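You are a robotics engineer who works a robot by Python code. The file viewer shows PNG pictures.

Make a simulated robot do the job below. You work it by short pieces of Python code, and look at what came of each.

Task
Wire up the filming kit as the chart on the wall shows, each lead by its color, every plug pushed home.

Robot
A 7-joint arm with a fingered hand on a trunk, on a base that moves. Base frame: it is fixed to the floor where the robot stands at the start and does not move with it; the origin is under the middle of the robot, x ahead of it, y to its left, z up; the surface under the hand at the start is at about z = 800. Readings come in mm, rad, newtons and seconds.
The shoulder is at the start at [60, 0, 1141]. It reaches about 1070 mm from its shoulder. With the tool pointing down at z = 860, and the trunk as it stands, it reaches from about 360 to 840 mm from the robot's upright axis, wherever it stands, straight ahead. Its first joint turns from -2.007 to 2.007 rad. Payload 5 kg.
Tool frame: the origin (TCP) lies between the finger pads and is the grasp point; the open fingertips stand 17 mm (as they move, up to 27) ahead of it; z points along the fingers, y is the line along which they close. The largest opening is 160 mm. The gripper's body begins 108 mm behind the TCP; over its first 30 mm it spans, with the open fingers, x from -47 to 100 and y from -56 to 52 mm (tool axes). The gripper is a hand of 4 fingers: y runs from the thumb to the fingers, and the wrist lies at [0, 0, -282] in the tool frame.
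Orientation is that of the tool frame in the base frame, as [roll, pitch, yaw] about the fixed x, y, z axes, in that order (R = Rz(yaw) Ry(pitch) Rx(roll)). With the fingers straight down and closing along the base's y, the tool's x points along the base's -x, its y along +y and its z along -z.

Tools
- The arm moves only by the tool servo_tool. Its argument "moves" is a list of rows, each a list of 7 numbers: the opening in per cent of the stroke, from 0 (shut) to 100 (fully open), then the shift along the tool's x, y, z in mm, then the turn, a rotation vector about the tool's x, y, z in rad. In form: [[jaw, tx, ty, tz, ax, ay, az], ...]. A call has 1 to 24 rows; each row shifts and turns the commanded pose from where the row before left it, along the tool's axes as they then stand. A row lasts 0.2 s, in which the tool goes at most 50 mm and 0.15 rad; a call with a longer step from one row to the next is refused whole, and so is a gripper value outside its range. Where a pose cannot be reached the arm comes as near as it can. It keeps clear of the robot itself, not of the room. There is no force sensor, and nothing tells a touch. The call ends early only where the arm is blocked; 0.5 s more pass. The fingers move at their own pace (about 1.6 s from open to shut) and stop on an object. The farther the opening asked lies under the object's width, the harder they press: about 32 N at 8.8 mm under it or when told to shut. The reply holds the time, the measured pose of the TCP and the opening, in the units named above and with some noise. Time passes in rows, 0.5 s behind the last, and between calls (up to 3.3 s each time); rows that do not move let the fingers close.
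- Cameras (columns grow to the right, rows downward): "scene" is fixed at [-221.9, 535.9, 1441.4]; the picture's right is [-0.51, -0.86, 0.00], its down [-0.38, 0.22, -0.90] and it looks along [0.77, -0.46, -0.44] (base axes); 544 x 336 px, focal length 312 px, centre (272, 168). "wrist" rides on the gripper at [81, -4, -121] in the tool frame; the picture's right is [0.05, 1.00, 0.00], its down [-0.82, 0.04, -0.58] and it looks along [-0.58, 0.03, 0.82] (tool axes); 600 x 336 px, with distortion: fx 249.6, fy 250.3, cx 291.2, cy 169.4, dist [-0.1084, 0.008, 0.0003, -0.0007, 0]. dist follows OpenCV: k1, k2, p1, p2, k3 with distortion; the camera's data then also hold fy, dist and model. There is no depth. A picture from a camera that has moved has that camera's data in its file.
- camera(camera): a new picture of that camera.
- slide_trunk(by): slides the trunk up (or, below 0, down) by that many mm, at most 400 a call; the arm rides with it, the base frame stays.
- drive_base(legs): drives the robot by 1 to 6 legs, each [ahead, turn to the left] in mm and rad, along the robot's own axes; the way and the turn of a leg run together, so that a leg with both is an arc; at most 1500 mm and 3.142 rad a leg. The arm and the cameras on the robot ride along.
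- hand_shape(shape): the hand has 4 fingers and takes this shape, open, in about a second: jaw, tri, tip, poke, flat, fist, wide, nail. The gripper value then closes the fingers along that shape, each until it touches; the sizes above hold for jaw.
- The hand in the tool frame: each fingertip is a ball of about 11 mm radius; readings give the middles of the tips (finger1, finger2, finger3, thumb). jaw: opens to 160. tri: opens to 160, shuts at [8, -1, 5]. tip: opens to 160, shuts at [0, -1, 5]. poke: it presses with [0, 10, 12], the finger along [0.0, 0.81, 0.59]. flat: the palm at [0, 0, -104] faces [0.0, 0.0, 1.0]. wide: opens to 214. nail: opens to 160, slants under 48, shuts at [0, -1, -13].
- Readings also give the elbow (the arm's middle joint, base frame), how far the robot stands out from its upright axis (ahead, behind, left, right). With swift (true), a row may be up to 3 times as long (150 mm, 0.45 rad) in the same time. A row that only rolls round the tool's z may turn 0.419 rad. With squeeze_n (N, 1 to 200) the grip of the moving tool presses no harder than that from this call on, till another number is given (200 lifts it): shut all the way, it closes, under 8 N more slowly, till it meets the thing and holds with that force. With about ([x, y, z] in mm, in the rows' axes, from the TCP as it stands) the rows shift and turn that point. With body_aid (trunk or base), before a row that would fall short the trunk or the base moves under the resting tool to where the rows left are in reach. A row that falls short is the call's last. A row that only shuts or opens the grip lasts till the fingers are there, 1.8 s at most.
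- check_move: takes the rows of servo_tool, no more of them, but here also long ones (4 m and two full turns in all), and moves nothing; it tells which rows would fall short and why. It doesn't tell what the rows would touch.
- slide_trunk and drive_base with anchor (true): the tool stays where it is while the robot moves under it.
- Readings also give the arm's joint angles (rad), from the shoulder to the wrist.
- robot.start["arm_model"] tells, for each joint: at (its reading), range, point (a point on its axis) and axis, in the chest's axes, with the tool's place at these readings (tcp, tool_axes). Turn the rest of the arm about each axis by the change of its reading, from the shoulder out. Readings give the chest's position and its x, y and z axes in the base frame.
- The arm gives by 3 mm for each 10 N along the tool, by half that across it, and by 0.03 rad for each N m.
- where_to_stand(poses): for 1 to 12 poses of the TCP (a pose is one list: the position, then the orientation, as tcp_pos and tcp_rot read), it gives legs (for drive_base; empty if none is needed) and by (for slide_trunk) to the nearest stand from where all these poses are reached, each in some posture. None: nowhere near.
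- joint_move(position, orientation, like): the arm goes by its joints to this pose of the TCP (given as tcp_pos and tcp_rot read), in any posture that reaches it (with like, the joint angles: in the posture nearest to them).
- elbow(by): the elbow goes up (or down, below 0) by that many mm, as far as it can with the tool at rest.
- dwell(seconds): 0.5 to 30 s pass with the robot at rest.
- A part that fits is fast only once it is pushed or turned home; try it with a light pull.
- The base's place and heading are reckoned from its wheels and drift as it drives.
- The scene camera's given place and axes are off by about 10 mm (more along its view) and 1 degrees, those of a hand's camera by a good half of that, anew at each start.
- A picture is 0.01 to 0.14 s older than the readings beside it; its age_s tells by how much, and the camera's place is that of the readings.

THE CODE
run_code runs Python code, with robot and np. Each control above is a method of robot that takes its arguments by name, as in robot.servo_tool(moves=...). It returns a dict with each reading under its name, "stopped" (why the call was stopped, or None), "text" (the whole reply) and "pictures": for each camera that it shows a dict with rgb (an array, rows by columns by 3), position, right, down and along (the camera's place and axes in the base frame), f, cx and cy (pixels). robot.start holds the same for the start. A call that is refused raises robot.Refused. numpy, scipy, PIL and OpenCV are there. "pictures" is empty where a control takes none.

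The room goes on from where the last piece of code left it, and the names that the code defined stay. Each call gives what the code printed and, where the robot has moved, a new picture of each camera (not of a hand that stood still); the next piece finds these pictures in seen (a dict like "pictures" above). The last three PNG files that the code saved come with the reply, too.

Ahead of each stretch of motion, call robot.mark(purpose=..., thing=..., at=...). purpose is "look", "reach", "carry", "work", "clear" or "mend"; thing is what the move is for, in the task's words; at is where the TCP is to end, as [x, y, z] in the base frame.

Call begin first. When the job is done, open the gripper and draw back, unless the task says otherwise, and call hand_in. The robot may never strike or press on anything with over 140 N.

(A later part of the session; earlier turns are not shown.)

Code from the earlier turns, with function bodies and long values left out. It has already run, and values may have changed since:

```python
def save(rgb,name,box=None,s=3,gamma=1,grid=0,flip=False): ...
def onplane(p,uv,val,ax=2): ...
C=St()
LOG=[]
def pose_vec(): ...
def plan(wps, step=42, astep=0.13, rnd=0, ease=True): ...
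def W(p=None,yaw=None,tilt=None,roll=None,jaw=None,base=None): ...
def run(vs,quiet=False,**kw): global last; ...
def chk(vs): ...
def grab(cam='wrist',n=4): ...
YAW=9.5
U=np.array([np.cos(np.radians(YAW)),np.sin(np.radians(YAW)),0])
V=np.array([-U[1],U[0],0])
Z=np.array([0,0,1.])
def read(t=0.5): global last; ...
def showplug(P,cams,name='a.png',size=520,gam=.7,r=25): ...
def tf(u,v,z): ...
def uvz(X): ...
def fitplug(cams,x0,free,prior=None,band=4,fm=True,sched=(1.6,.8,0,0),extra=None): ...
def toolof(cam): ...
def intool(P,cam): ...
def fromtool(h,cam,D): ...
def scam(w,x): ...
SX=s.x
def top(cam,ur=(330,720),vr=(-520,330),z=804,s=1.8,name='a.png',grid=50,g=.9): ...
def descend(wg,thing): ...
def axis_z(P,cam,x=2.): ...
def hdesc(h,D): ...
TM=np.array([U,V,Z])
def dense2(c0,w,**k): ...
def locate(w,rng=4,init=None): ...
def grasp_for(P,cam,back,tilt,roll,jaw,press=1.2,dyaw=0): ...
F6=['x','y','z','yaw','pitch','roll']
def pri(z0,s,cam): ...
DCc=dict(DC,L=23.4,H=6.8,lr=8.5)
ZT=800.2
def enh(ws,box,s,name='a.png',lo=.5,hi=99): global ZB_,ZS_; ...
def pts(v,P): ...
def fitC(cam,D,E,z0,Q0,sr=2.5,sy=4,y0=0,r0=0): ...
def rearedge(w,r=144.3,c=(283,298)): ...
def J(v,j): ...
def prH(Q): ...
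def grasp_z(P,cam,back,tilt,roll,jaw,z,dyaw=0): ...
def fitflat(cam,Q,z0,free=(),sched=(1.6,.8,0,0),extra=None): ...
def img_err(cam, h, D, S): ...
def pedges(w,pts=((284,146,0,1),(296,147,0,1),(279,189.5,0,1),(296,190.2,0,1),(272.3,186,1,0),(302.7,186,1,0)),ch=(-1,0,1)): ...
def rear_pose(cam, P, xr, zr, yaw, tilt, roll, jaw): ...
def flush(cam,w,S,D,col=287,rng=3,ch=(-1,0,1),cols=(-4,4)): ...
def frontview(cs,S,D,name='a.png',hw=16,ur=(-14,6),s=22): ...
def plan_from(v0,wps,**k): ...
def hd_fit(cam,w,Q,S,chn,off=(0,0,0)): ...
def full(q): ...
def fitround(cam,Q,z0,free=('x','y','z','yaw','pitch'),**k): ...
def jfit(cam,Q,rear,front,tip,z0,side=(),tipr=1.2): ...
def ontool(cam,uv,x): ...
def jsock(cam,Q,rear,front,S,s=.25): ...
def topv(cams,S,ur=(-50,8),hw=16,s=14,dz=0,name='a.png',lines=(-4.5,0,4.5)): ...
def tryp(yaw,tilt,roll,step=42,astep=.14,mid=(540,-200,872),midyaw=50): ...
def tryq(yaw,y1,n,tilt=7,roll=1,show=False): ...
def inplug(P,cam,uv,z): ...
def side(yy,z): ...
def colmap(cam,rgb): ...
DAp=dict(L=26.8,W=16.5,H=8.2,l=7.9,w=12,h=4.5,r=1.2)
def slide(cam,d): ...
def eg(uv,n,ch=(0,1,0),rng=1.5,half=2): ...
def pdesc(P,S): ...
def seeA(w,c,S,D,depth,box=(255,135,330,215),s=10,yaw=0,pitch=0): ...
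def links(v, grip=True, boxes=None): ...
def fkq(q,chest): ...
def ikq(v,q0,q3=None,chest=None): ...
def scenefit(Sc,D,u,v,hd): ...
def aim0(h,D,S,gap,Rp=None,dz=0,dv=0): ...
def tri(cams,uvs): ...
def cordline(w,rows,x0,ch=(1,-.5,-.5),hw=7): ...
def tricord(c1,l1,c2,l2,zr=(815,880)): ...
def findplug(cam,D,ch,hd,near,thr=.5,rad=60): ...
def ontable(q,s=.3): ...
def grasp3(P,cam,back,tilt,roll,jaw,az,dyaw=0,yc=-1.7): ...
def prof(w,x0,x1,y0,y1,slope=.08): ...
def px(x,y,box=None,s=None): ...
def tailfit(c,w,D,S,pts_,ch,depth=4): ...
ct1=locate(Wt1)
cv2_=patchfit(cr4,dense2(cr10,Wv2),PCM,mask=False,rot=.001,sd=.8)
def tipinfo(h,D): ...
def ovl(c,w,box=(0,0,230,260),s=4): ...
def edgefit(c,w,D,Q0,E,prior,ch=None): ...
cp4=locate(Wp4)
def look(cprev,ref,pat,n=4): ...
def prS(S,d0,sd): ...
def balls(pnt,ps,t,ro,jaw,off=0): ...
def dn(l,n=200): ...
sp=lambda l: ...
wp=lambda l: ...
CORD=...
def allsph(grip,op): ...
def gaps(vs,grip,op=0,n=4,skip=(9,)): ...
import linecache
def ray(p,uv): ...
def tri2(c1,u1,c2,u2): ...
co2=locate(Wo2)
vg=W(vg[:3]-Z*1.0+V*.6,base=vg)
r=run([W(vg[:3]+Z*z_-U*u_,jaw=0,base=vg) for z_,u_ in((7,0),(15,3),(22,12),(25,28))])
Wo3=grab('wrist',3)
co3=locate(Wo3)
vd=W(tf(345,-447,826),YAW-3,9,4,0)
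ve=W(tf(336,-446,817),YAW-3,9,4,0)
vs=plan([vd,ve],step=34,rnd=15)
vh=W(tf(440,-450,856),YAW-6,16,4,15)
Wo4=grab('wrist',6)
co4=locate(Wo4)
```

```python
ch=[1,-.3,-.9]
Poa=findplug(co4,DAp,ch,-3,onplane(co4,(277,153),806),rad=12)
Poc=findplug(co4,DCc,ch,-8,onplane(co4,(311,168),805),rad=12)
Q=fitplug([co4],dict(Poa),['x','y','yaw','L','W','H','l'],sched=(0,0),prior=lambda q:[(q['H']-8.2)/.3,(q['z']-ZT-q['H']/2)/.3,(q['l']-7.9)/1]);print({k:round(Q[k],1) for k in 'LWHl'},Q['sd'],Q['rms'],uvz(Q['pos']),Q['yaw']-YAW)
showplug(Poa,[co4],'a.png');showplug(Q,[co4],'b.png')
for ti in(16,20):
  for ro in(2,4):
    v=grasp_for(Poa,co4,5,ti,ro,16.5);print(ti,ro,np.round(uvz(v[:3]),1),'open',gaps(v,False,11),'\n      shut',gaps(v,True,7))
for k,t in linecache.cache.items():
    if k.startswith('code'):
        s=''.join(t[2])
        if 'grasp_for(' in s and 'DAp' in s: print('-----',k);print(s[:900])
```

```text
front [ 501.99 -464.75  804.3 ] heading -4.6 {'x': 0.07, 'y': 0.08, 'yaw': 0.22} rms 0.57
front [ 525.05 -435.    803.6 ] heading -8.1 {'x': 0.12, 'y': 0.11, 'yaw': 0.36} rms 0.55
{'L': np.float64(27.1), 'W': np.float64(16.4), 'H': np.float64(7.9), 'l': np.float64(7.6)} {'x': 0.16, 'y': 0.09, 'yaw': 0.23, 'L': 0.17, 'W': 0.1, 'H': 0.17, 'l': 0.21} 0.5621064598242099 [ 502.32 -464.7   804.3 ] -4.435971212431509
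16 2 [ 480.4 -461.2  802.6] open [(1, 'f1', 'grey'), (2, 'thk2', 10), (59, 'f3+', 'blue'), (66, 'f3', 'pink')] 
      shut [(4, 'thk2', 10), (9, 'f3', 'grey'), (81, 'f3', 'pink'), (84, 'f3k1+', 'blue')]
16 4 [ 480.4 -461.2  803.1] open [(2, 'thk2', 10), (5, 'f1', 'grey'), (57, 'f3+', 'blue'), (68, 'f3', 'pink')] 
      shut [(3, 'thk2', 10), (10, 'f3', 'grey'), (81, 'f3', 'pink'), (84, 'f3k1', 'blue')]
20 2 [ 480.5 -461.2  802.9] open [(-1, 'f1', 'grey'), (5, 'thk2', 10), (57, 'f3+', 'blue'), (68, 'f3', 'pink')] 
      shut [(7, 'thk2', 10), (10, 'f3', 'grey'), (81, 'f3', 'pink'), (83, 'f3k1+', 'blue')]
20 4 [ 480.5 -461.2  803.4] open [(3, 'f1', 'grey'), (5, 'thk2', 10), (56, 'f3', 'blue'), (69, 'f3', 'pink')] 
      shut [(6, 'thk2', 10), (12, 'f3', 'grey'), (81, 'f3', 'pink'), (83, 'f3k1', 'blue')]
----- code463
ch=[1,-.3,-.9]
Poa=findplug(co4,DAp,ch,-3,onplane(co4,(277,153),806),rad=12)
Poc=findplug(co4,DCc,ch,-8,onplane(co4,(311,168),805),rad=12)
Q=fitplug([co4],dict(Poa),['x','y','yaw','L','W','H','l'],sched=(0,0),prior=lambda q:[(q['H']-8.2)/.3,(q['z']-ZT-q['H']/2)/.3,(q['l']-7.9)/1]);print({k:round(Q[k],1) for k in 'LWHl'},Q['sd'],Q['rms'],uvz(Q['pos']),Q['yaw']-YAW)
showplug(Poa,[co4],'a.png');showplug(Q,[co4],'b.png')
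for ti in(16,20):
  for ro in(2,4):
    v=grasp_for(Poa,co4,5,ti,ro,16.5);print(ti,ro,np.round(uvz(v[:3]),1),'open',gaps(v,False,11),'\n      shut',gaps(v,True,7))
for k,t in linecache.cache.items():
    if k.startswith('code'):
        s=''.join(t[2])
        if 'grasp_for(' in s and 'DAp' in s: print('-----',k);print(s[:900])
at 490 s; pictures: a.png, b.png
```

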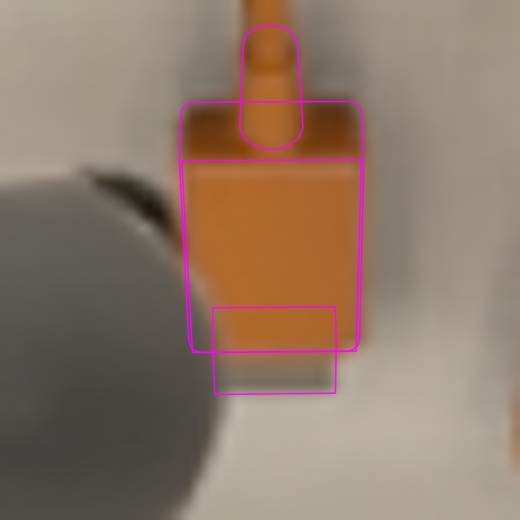

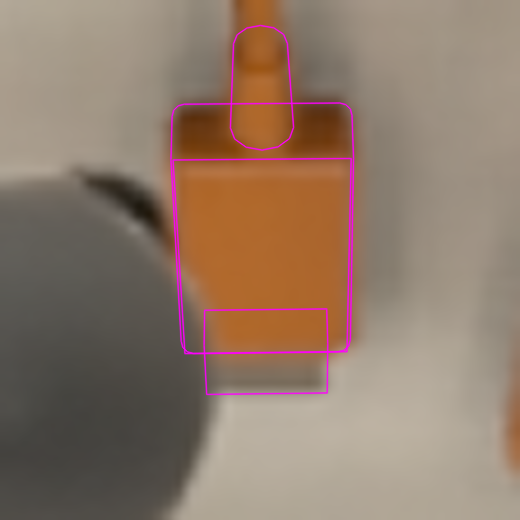

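```python
import re
ks=[k for k in linecache.cache if k.startswith('code')];print(len(ks),ks[:5],ks[-5:])
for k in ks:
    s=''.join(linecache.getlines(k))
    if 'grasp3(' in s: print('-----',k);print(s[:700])
# recent commanded poses
for v,r in LOG[-75:]: print(r['clock'],np.round(uvz(v[:3]),1),np.round(v[3:]-[YAW,0,0,0],1),r['gripper_width'])
```

```text
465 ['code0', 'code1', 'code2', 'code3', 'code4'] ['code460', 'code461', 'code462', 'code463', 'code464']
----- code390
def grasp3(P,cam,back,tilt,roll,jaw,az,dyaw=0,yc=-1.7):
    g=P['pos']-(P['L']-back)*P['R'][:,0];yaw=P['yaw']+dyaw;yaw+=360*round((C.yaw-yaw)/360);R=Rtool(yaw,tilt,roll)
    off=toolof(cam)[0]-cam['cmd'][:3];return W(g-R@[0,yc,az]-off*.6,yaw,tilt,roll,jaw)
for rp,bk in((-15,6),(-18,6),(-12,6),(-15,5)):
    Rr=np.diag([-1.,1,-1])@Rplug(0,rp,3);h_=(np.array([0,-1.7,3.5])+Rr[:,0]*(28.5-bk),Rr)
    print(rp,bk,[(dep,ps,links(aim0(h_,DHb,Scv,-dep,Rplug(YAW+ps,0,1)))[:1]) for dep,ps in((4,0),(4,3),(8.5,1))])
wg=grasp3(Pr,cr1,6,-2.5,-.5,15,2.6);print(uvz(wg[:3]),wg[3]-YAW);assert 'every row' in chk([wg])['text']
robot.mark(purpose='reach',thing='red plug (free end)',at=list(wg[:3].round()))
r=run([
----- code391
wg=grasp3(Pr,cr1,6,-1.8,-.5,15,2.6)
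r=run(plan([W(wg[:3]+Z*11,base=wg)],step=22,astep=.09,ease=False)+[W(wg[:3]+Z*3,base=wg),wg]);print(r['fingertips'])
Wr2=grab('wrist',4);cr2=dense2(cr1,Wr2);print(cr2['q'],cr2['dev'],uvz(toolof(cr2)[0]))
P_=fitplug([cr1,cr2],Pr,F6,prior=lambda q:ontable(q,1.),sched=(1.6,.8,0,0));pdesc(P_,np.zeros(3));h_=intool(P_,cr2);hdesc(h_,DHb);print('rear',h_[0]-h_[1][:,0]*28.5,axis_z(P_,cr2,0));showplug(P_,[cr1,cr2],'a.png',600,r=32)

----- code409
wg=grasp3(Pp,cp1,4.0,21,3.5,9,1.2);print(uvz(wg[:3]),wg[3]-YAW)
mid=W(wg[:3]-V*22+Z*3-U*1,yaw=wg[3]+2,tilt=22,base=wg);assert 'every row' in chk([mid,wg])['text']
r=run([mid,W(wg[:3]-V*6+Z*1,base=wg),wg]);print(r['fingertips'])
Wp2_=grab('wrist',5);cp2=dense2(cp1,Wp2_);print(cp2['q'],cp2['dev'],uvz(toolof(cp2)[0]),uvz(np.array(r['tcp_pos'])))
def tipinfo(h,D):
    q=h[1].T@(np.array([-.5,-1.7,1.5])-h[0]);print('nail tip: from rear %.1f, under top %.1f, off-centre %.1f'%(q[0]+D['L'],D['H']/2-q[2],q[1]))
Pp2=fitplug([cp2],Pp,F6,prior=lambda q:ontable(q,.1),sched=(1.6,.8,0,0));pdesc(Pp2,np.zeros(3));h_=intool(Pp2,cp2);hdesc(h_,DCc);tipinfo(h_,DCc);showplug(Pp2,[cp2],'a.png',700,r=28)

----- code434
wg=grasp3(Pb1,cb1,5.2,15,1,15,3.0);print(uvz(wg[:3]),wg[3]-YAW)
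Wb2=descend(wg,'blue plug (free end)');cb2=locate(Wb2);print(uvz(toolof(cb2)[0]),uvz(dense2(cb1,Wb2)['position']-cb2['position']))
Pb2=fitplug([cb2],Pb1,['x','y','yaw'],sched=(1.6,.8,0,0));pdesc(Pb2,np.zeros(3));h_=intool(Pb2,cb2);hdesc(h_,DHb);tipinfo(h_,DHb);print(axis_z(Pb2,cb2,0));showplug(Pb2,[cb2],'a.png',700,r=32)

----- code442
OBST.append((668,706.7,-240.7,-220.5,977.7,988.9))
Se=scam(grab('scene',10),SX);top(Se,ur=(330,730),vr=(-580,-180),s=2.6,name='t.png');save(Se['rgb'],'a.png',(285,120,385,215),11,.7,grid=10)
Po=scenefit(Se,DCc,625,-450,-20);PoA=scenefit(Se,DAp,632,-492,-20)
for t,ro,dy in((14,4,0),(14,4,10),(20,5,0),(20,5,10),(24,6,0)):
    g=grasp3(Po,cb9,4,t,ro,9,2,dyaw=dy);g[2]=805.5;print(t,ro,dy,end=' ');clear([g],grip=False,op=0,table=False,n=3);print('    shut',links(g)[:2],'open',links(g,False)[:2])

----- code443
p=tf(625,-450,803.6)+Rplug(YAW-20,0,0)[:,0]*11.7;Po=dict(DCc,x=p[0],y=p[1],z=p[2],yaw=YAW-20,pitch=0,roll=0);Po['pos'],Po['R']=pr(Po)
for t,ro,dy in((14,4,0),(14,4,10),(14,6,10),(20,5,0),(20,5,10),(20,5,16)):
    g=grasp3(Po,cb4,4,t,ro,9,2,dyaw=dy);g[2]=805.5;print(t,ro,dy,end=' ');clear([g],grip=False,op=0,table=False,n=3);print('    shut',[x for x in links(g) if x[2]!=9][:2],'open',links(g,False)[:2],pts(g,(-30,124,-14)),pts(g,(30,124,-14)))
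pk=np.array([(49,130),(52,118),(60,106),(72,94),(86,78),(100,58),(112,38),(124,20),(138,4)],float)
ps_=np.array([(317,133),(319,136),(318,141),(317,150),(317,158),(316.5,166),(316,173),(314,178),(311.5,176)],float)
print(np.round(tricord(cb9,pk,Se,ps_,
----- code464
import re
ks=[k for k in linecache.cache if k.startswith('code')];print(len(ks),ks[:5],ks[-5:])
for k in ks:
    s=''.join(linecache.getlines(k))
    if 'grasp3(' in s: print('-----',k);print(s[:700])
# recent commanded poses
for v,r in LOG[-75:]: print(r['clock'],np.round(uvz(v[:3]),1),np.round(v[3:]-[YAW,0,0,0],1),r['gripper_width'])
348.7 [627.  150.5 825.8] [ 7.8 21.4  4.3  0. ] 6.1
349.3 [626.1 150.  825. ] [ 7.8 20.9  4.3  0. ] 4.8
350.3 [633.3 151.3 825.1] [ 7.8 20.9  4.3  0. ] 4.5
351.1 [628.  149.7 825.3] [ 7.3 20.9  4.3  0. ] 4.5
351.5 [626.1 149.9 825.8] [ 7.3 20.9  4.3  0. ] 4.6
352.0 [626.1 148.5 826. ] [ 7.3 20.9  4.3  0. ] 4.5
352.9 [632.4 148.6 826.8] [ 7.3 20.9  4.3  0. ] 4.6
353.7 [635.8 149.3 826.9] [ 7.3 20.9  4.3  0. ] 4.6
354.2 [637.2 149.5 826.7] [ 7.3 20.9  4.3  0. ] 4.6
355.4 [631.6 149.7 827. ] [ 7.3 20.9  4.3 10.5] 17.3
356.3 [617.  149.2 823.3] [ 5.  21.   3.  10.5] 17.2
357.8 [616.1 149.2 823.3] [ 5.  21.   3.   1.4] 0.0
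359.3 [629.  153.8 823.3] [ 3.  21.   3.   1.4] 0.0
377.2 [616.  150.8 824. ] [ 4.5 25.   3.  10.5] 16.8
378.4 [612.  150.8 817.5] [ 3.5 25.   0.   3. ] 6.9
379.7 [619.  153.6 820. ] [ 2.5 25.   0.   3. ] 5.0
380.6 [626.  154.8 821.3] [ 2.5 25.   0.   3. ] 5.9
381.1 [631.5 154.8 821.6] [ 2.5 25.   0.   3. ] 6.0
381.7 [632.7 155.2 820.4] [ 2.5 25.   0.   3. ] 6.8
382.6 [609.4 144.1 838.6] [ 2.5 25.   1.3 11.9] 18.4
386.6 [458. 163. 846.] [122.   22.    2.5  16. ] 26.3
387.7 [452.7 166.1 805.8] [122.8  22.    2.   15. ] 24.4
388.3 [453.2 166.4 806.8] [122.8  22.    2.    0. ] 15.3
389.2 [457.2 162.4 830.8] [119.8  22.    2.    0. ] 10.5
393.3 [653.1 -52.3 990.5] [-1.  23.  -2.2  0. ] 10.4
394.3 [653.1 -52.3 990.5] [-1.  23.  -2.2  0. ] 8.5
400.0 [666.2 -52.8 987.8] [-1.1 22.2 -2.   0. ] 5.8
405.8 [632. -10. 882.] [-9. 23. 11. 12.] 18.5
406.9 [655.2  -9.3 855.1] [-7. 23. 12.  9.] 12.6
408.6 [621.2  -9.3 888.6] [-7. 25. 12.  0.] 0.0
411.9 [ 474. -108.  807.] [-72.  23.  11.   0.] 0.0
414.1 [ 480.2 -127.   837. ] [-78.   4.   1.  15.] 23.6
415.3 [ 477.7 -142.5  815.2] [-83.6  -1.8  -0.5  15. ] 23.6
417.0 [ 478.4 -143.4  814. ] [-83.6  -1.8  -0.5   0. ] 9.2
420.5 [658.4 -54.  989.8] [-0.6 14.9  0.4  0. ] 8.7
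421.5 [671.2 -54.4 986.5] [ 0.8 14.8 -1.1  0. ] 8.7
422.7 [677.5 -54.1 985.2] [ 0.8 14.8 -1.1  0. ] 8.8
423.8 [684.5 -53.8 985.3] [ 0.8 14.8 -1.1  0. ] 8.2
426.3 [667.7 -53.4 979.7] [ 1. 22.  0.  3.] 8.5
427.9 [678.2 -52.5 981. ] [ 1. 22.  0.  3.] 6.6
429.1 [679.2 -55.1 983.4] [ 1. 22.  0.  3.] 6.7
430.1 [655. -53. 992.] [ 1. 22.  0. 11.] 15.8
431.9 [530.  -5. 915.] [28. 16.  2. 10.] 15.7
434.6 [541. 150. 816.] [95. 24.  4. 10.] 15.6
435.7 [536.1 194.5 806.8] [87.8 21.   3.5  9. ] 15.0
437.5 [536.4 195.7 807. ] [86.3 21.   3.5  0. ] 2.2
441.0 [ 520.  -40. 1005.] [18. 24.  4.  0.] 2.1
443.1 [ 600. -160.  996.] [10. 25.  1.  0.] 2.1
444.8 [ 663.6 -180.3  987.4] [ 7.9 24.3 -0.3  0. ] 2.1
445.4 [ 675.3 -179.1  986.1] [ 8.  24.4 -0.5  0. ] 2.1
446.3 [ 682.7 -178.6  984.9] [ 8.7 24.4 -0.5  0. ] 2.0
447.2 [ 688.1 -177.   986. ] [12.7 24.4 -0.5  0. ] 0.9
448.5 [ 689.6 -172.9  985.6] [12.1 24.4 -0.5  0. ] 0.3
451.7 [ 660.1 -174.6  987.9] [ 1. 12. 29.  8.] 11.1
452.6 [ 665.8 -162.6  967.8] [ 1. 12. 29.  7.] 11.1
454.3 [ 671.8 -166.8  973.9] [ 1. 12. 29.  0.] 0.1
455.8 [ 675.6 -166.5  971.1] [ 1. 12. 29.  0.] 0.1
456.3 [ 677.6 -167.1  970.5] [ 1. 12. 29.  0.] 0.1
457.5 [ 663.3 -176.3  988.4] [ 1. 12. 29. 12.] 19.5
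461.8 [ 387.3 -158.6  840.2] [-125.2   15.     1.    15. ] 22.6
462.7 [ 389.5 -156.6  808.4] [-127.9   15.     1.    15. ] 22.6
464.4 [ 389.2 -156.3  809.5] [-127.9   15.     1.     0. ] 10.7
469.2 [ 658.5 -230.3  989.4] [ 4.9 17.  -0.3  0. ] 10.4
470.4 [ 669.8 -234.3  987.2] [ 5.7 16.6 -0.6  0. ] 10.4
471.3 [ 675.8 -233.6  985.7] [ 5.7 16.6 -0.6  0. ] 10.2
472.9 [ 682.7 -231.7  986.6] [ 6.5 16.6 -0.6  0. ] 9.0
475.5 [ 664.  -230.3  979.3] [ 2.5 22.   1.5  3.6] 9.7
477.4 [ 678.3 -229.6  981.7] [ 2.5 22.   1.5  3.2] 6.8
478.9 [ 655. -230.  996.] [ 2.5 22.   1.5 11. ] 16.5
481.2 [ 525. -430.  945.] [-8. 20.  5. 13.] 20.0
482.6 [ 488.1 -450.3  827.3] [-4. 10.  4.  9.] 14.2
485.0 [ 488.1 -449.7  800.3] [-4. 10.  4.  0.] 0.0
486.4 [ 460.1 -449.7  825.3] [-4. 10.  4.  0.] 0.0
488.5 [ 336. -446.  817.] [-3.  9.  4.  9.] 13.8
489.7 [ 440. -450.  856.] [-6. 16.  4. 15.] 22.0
at 490 s; pictures: none, as the robot has not moved
```

```python
wg=grasp3(Poa,co4,5.2,20,3,14.5,2.0);print(uvz(wg[:3]),wg[3]-YAW,gaps([pose_vec(),W(wg[:3]+Z*14,base=wg),wg],False,10));assert 'every row' in chk([wg])['text']
Wo5=descend(wg,'orange lead');co5=dense2(co4,Wo5);print(co5['q'],co5['dev'],uvz(toolof(co5)[0]),uvz(toolof(locate(Wo5))[0]))
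Pa2=fitplug([co5],Poa,['x','y','yaw'],sched=(1.6,.8,0,0));pdesc(Pa2,np.zeros(3));h_=intool(Pa2,co5);hdesc(h_,DAp);tipinfo(h_,DAp);print(axis_z(Pa2,co5,0));showplug(Pa2,[co5],'a.png',700,r=32)
Sc=scam(grab('scene',8),SX);save(Sc['rgb'],'b.png',(150,160,270,260),10,.8,grid=10)
cams=[(v['rd']['clock'],k,np.round(uvz(v['cmd'][:3])),round(v['cmd'][3]-YAW)) for k,v in list(globals().items()) if isinstance(v,dict) and 'cmd' in v and 'rd' in v and 'dist' in v and v['rd'].get('clock',0)>425 and k[0]=='c']
for c_ in sorted(cams,key=lambda t:t[0]): print(c_)
```

```text
[ 479.54 -461.33  806.82] -4.632325331069625 [(4, 'f1', 'grey'), (6, 'thk2', 10), (31, 'f3', 'blue'), (70, 'f3', 'pink')]
every row is in reach
fingertips at the last pose, as now bent (base frame): [[505.0, -254.0, 818.0], [543.0, -354.0, 819.0], [561.0, -250.0, 838.0], [546.0, -400.0, 819.0]]
t 491.1 tcp [550.9, -375.4, 805.9] err [ 1.79  0.45 -0.92] roterr(mrad) [ 5.  1. -2.] w 22.0 stop None
[[29.7, 124.5, -15.1], [-0.8, 22.5, -11.0], [-31.1, 124.7, -15.2], [0.2, -24.2, -13.6]]
1.0277925729751587 [0.18 0.71 1.81] [ 480.38 -460.67  807.75] [ 480.92 -460.93  807.08]
front [ 502.7  -464.38  804.3 ] tip [ 510.58 -464.94  804.3 ] rear [ 475.97 -462.48  804.3 ] yaw -4.1 pitch 0.0 roll 0.0
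front [-20.05  -2.    10.85] tip [-27.47  -1.9   13.55] rel yaw 0.8 pitch -20.0 roll -2.8
nail tip: from rear 5.2, under top 2.0, off-centre 0.5
3.5438512459306972
(426.3, 'cr8', array([668., -53., 980.]), 1)
(427.9, 'cr9', array([678., -52., 981.]), 1)
(429.1, 'cr10', array([679., -55., 983.]), 1)
(430.1, 'cv2_', array([655., -53., 992.]), 1)
(431.9, 'ct1', array([530.,  -5., 915.]), 28)
(434.6, 'cp1', array([541., 150., 816.]), 95)
(435.7, 'cp2', array([536., 195., 807.]), 88)
(435.7, 'cp2c', array([536., 195., 807.]), 88)
(437.5, 'cp3', array([536., 196., 807.]), 86)
(441.0, 'cp4', array([ 520.,  -40., 1005.]), 18)
(444.8, 'cp6', array([ 664., -180.,  987.]), 8)
(445.4, 'cp7', array([ 675., -179.,  986.]), 8)
(446.3, 'cp8', array([ 683., -179.,  985.]), 9)
(447.2, 'cp9', array([ 688., -177.,  986.]), 13)
(448.5, 'cp10', array([ 690., -173.,  986.]), 12)
(448.5, 'cp11', array([ 690., -173.,  986.]), 12)
(451.7, 'cp12', array([ 660., -175.,  988.]), 1)
(452.6, 'cp13', array([ 666., -163.,  968.]), 1)
(454.3, 'cp14', array([ 672., -167.,  974.]), 1)
(455.8, 'cp15', array([ 676., -166.,  971.]), 1)
(456.3, 'cp16', array([ 678., -167.,  970.]), 1)
(457.5, 'cv3', array([ 663., -176.,  988.]), 1)
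(461.8, 'cb1', array([ 387., -159.,  840.]), -125)
(462.7, 'cb2', array([ 390., -157.,  808.]), -128)
(464.4, 'cb3', array([ 389., -156.,  810.]), -128)
(469.2, 'cb4', array([ 658., -230.,  989.]), 5)
(470.4, 'cb5', array([ 670., -234.,  987.]), 6)
(471.3, 'cb6', array([ 676., -234.,  986.]), 6)
(472.9, 'cb7', array([ 683., -232.,  987.]), 6)
(475.5, 'cb8', array([ 664., -230.,  979.]), 2)
(477.4, 'cb9', array([ 678., -230.,  982.]), 2)
(481.2, 'co1', array([ 525., -430.,  945.]), -8)
(482.6, 'co2', array([ 488., -450.,  827.]), -4)
(486.4, 'c_', array([ 460., -450.,  825.]), -4)
(486.4, 'co3', array([ 460., -450.,  825.]), -4)
(489.7, 'co4', array([ 440., -450.,  856.]), -6)
(491.1, 'co5', array([ 480., -461.,  807.]), -5)
at 491 s; pictures: scene, wrist, a.png, b.png
```

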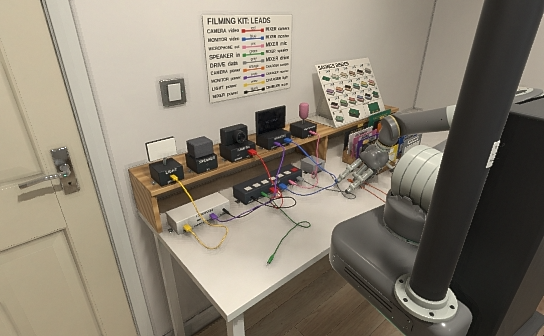

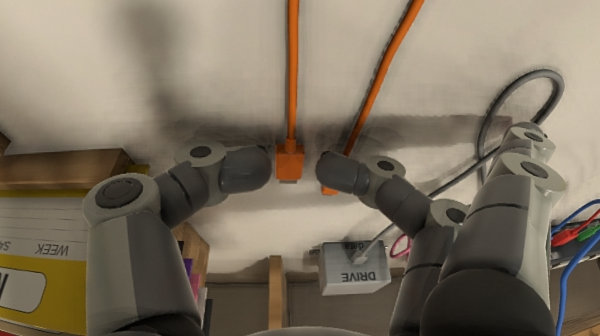

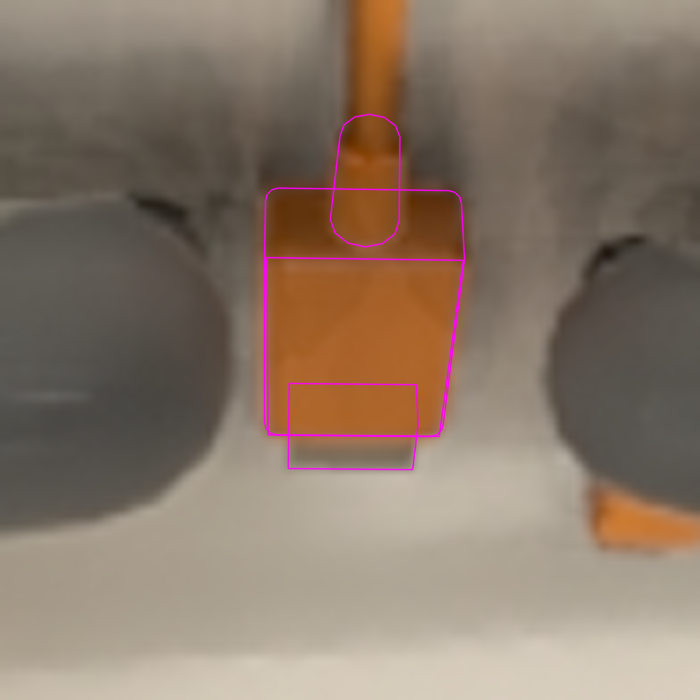

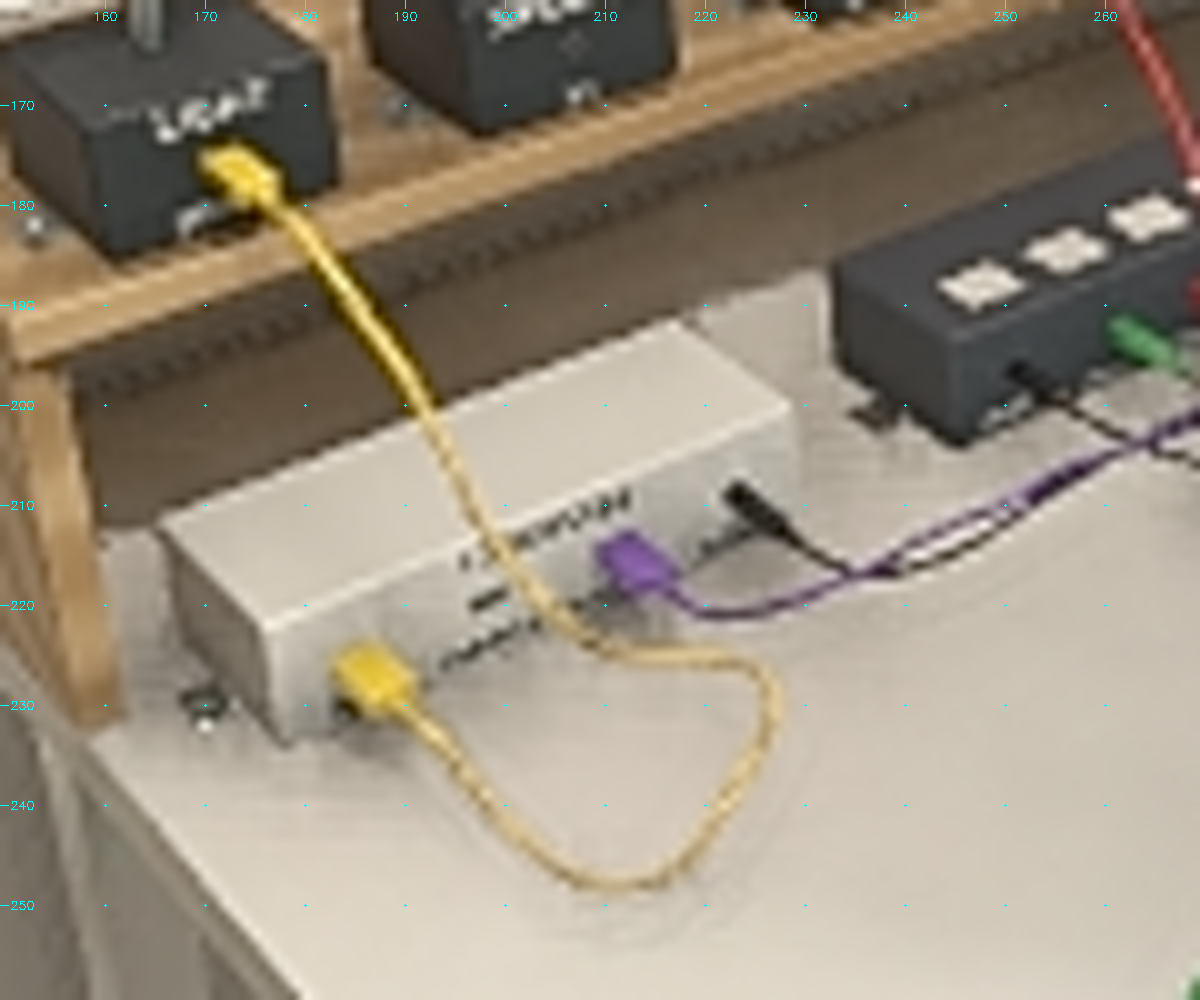

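```python
save(cp4['rgb'],'a.png',(380,0,600,260),5,.6,grid=20);save(ct1['rgb'],'b.png',(330,0,600,300),4,.6,grid=20);save(cv2_['rgb'],'c.png',(400,0,600,260),4,.6,grid=20)
```

```text
at 491 s; pictures: a.png, b.png, c.png
```

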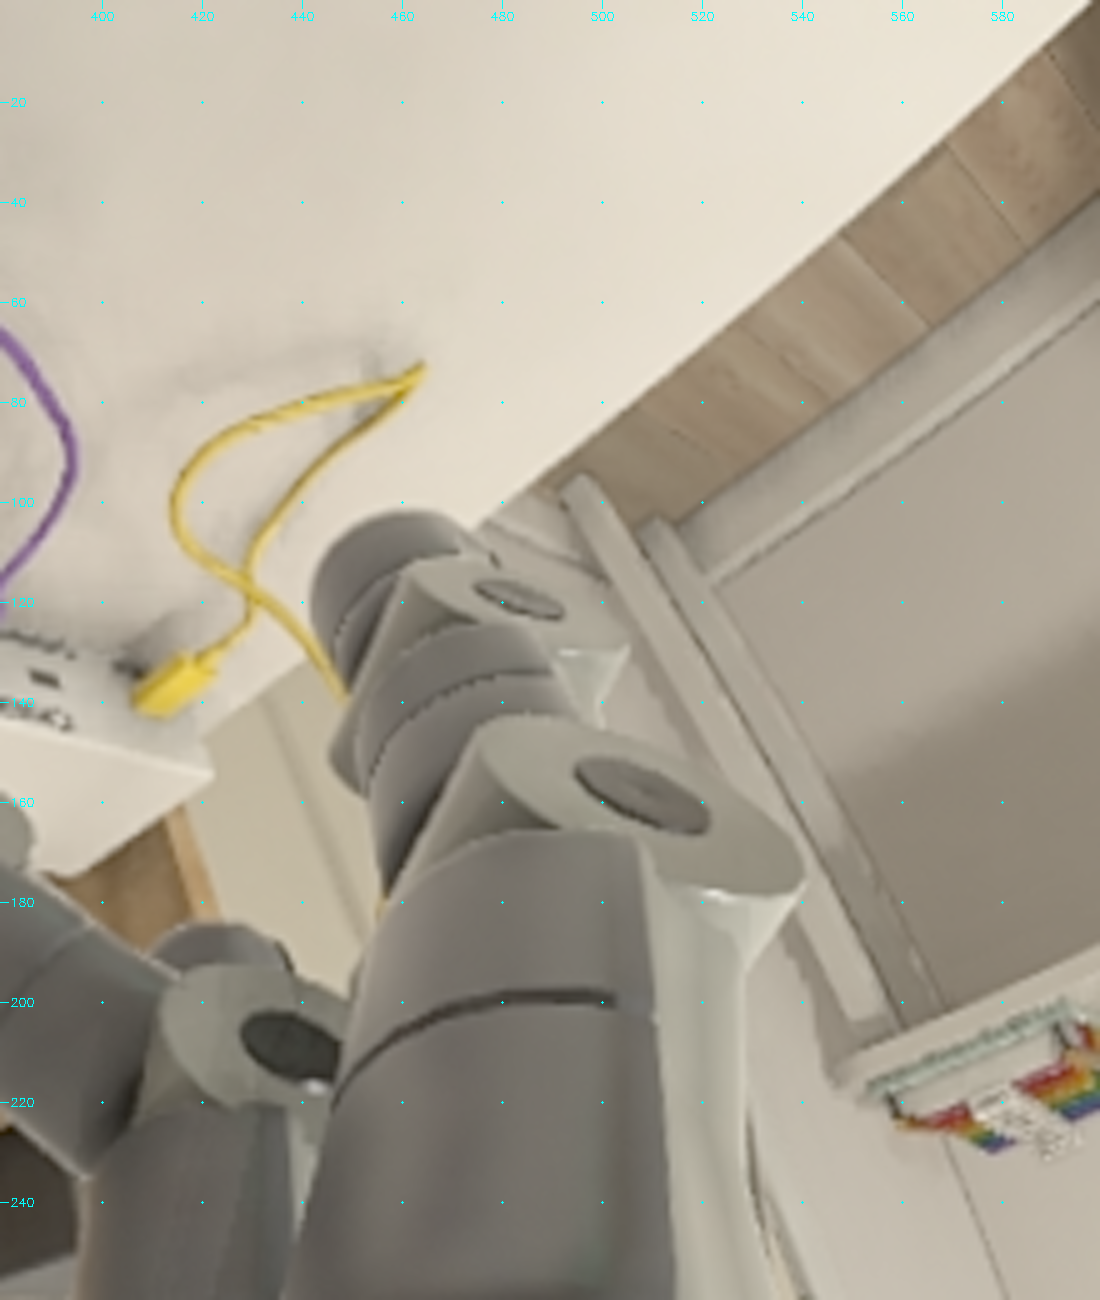

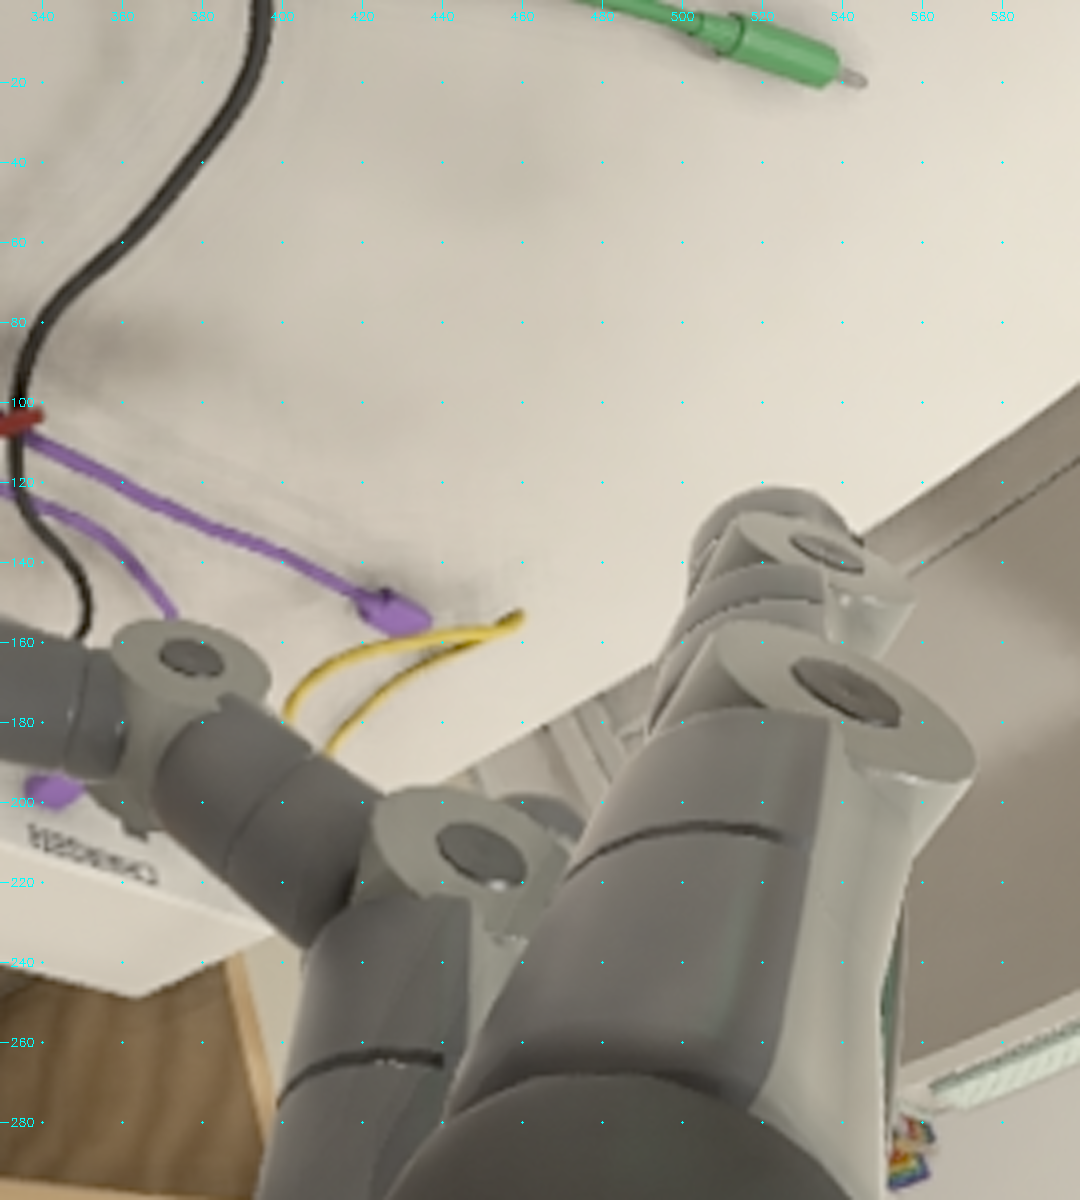

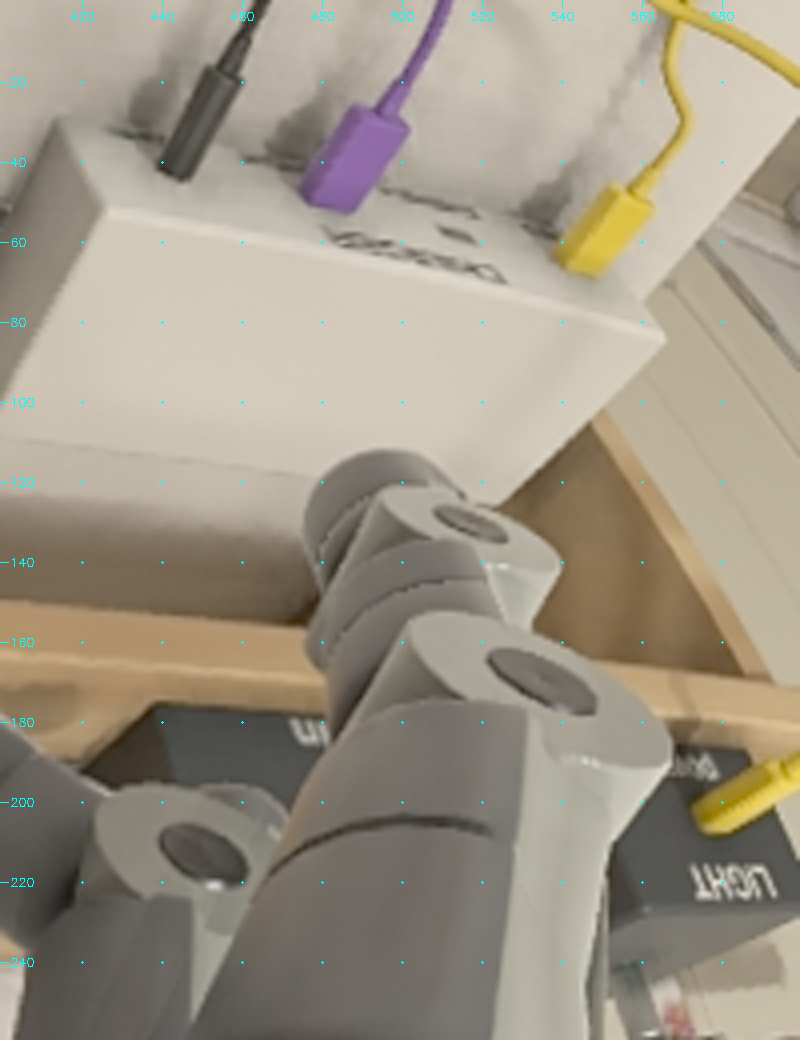

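```python
f4=lambda l:[(380+x/5-.5,y/5-.5) for x,y in l];fs=lambda l:[(150+x/10-.5,160+y/10-.5) for x,y in l]
up_w=f4([(415,380),(330,398),(240,425),(190,465),(175,505),(195,555),(250,590),(300,635),(345,700)])
up_s=fs([(640,885),(690,862),(740,785),(775,715),(760,672),(710,655),(620,652),(570,625),(510,560),(460,480),(415,390),(360,310),(310,235),(275,200)])
print(np.round(tricord(cp4,dn(up_w,14),Sc,dn(up_s,60),(801,990)),1))
lo_w=f4([(215,655),(247,620),(250,560),(290,495),(345,440),(405,395),(422,368)]);lo_s=fs([(410,705),(450,750),(500,825),(560,872),(620,887),(680,868)])
print(np.round(tricord(cp4,dn(lo_w,8),Sc,dn(lo_s,60),(801,850)),1))
for q in up_s[-7:]:
    d=ray(Sc,q);X=np.array([Sc['position']+d*t for t in np.arange(700,1300,1.)])@TM.T;print([np.round(X[np.abs(X[:,1]-v_).argmin()]) for v_ in(246,235,220)])
```

```text
[[512.8 220.8 816.8   0. ]
 [515.8 199.3 827.8   0. ]
 [522.  188.4 829.8   0. ]
 [528.7 178.1 832.2   0. ]
 [536.  169.8 833.    0.1]
 [545.3 165.1 834.5   0.1]
 [555.9 163.9 836.    0.1]
 [566.8 170.6 838.5   0.1]
 [575.7 184.5 841.    0. ]
 [574.8 195.4 847.2   0.1]
 [573.1 203.8 855.8   0.1]
 [572.2 211.8 864.8   0. ]
 [573.1 218.6 874.8   0.1]
 [573.8 224.4 885.2   0.1]]
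[[621.9 247.4 825.2   0. ]
 [604.5 246.5 821.5   0. ]
 [593.8 242.6 808.2   0. ]
 [578.4 242.  801.8   0. ]
 [561.  238.6 801.    0.4]
 [544.2 236.4 802.    0. ]
 [527.3 232.7 807.2   0. ]
 [509.  219.1 816.8   0.8]]
[array([513., 246., 918.]), array([535., 235., 900.]), array([564., 220., 876.])]
[array([545., 246., 922.]), array([568., 235., 905.]), array([599., 220., 881.])]
[array([571., 246., 936.]), array([594., 235., 919.]), array([626., 220., 896.])]
[array([593., 246., 955.]), array([617., 235., 939.]), array([650., 220., 917.])]
[array([624., 246., 968.]), array([648., 235., 952.]), array([683., 220., 930.])]
[array([652., 246., 981.]), array([678., 235., 965.]), array([713., 220., 944.])]
[array([674., 246., 983.]), array([701., 235., 968.]), array([737., 220., 947.])]
at 491 s; pictures: none, as the robot has not moved
```

```python
CORD['yellow']=dn([(622,247,825),(604,246,821),(594,243,808),(578,242,802),(544,236,802),(527,233,807),(511,220,817),(516,199,828),(529,178,832),(545,165,834),(556,164,836),(567,171,838),(576,185,841),(575,195,847),(573,204,856),(572,212,865),(574,224,885),(580,232,910),(600,240,940),(625,244,965),(652,246,981),(674,246,983)])
g2=W(C.p-Z*.9-V*.3,jaw=0)
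wps=[W(tf(440,-455,900),YAW-5,18,3,0),W(tf(385,-400,990),YAW-5,15,3,0),W(tf(365,-200,1000),YAW,12,3,0),W(tf(365,50,1000),YAW+3,12,3,0),W(tf(370,215,1000),YAW+3,14,3,0)]
l0=W(g2[:3]+Z*22-U*3,base=g2);vs=plan_from(l0,wps,rnd=60,step=40);print(len(vs));chk([l0]+vs);print(gaps([g2,l0]+vs,True,7))
```

```text
22
would fall short: row 15, 16, 17, 18, 20 (row 15: joint 4 at its end (1 is at the shoulder); short by 11.0 mm and 0.0 rad; another posture of the arm reaches the last pose; with body_aid the robot looks for a place from which the rows are in reach)
fingertips at the last pose, as now bent (base frame): [[270.0, 388.0, 1015.0], [322.0, 294.0, 1013.0], [327.0, 400.0, 1030.0], [331.0, 248.0, 1013.0]]
[(7, 'thk2', 10), (13, 'f3', 'grey'), (61, 'f3', 'blue'), (82, 'f3', 'pink')]
at 491 s; pictures: scene, wrist
```

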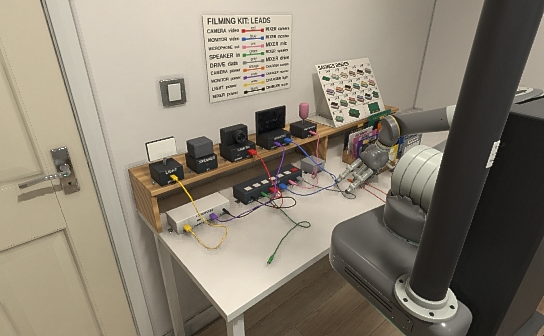

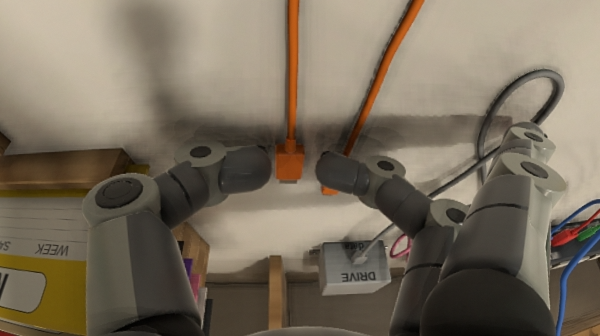

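```python
wps=[W(tf(440,-455,900),YAW-5,17,3,0),W(tf(380,-400,990),YAW-5,12,3,0),W(tf(365,-200,1005),YAW,5,3,0),W(tf(375,40,1005),YAW+2,2,3,0),W(tf(375,215,1005),YAW+3,6,3,0)]
vs=plan_from(l0,wps,rnd=60,step=40);print(len(vs));r=chk([l0]+vs)
```

```text
22
every row is in reach
fingertips at the last pose, as now bent (base frame): [[277.0, 389.0, 1025.0], [328.0, 295.0, 1018.0], [335.0, 402.0, 1031.0], [338.0, 250.0, 1019.0]]
at 491 s; pictures: scene, wrist
```

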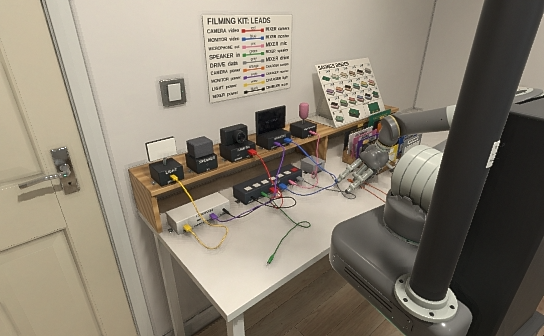

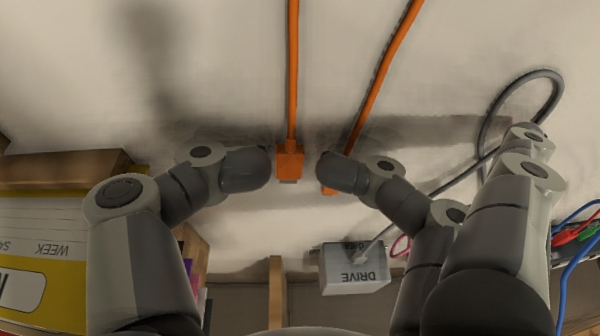

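```python
r=run([g2,g2,g2],squeeze_n=17);print(r['fingertips'])
Wo6=grab('wrist',3);co6=dense2(co5,Wo6);Pa3=fitplug([co6],Pa2,F6,prior=lambda q:ontable(q,.2),sched=(1.6,.8,0,0));pdesc(Pa3,np.zeros(3));ha=intool(Pa3,co6);hdesc(ha,DAp);tipinfo(ha,DAp);print(axis_z(Pa3,co6,0),uvz(toolof(co6)[0]));showplug(Pa3,[co6],'a.png',700,r=32)
```

```text
t 493.0 tcp [550.1, -375.1, 807.2] err [0.94 1.05 1.28] roterr(mrad) [10.  4. -7.] w 5.9 stop None
[[30.2, 112.5, -6.4], [-0.1, 13.9, -11.5], [-30.4, 104.1, -0.2], [0.1, -18.4, -12.9]]
front [ 503.28 -464.06  804.79] tip [ 511.16 -464.69  804.77] rear [ 476.57 -461.9   804.86] yaw -4.6 pitch -0.1 roll 2.6
front [-21.49  -1.49  12.35] tip [-28.91  -1.43  15.06] rel yaw 0.5 pitch -20.1 roll -0.6
nail tip: from rear 3.4, under top 1.1, off-centre -0.1
4.507874153464763 [ 479.08 -460.67  809.18]
at 493 s; pictures: scene, wrist, a.png
```

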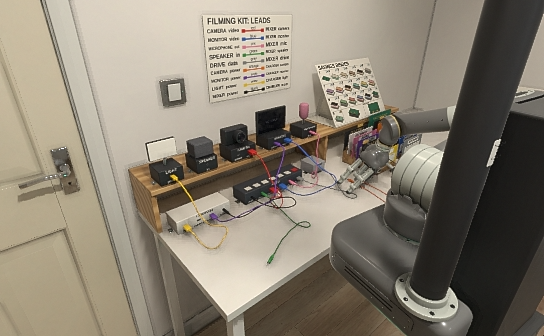

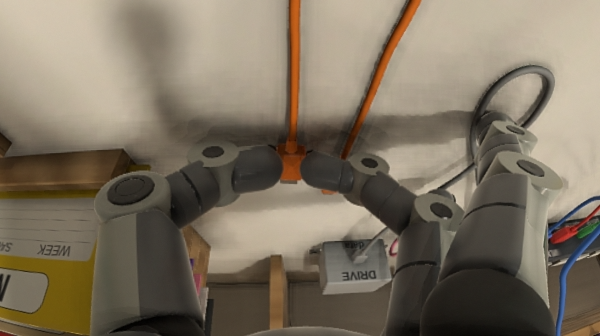

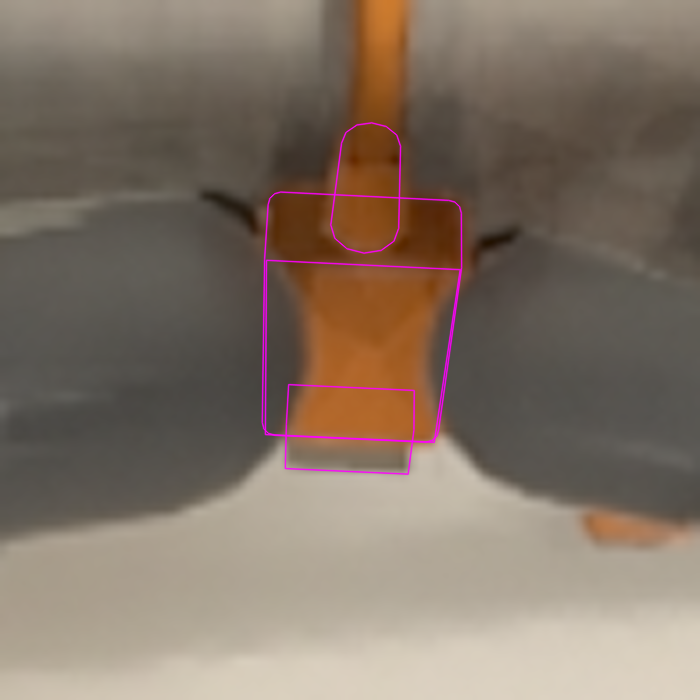

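```python
for c_,P_ in((co4,Poa),(co5,Pa2),(co6,Pa3)):
    Q=fitplug([c_],dict(P_),['x','y','yaw','L','W'],sched=(0,0));print({k:round(float(Q[k]),2) for k in 'LW'},Q['sd'],'cam z',uvz(toolof(c_)[0])[2],'rep',c_['rd']['tcp_pos'][2],'locate',uvz(toolof(locate(c_ if False else {k:v for k,v in dict(co4=Wo4,co5=Wo5,co6=Wo6)[[n for n in('co4','co5','co6') if globals()[n] is c_][0]].items()}))[0]))
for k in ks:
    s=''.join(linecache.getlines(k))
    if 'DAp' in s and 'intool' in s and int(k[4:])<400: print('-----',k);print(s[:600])
```

```text
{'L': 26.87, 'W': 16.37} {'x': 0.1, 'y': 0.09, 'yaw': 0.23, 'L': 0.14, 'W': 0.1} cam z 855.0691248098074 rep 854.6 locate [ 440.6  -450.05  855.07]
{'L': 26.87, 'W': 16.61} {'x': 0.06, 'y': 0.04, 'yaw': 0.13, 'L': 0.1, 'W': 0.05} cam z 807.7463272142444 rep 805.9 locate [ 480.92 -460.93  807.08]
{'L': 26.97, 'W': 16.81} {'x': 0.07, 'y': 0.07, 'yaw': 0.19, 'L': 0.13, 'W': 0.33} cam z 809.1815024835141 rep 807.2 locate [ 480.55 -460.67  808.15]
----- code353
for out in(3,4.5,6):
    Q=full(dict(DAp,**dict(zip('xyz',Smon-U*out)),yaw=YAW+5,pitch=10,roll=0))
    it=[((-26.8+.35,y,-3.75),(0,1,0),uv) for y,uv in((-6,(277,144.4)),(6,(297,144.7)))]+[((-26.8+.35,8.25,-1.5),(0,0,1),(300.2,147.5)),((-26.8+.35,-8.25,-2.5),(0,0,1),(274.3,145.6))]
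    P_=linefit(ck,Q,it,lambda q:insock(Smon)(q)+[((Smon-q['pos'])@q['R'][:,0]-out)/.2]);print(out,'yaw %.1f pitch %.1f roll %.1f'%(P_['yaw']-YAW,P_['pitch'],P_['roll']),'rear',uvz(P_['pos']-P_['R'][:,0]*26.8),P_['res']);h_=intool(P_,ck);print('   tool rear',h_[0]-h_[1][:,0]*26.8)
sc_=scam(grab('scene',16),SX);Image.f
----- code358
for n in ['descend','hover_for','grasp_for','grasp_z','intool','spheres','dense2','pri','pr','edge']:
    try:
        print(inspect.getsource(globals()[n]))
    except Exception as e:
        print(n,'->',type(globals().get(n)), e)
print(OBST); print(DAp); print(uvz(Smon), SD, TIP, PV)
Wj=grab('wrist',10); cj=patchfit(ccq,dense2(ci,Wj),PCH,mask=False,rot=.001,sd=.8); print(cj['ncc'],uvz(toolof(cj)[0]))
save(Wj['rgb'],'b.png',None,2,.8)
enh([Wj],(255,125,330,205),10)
at 493 s; pictures: none, as the robot has not moved
```

```python
robot.mark(purpose='carry',thing='orange lead',at=list(tf(632,202,826).round()))
r=run([W(g2[:3]+Z*7,base=g2),W(g2[:3]+Z*15-U*1,base=g2),W(g2[:3]+Z*26-U*4,base=g2)]);print(r['fingertips'])
Wo7=grab('wrist',4);co7=dense2(co6,Wo7);Pa4=fitplug([co7],fromtool(ha,co7,DAp),F6,prior=pri(3.2,.5,co7),sched=(1.6,.8,0,0));pdesc(Pa4,np.zeros(3));ha=intool(Pa4,co7);hdesc(ha,DAp);tipinfo(ha,DAp);print(axis_z(Pa4,co7,0),Pa4['sd']);showplug(Pa4,[co7],'b.png',700,r=32)
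enh([Wo5,Wo6,Wo7],(262,130,322,195),8)
```

```text
t 494.1 tcp [545.4, -376.1, 830.7] err [ 0.19  0.71 -1.22] roterr(mrad) [ 1.  2. -3.] w 5.6 stop None
[[29.8, 95.4, 3.5], [-0.1, 13.9, -11.5], [-30.3, 93.7, 4.4], [0.1, -18.4, -12.9]]
front [ 495.65 -464.81  831.99] tip [ 503.52 -465.46  832.1 ] rear [ 468.94 -462.61  831.6 ] yaw -4.7 pitch 0.8 roll 2.5
front [-20.89  -1.51  11.64] tip [-28.38  -1.5   14.17] rel yaw 0.1 pitch -18.7 roll -0.4
nail tip: from rear 4.2, under top 1.0, off-centre -0.2
4.589449778411029 {'x': 0.47, 'y': 0.13, 'z': 0.32, 'yaw': 0.23, 'pitch': 0.28, 'roll': 0.6}
at 494 s; pictures: scene, wrist, b.png, a.png
```

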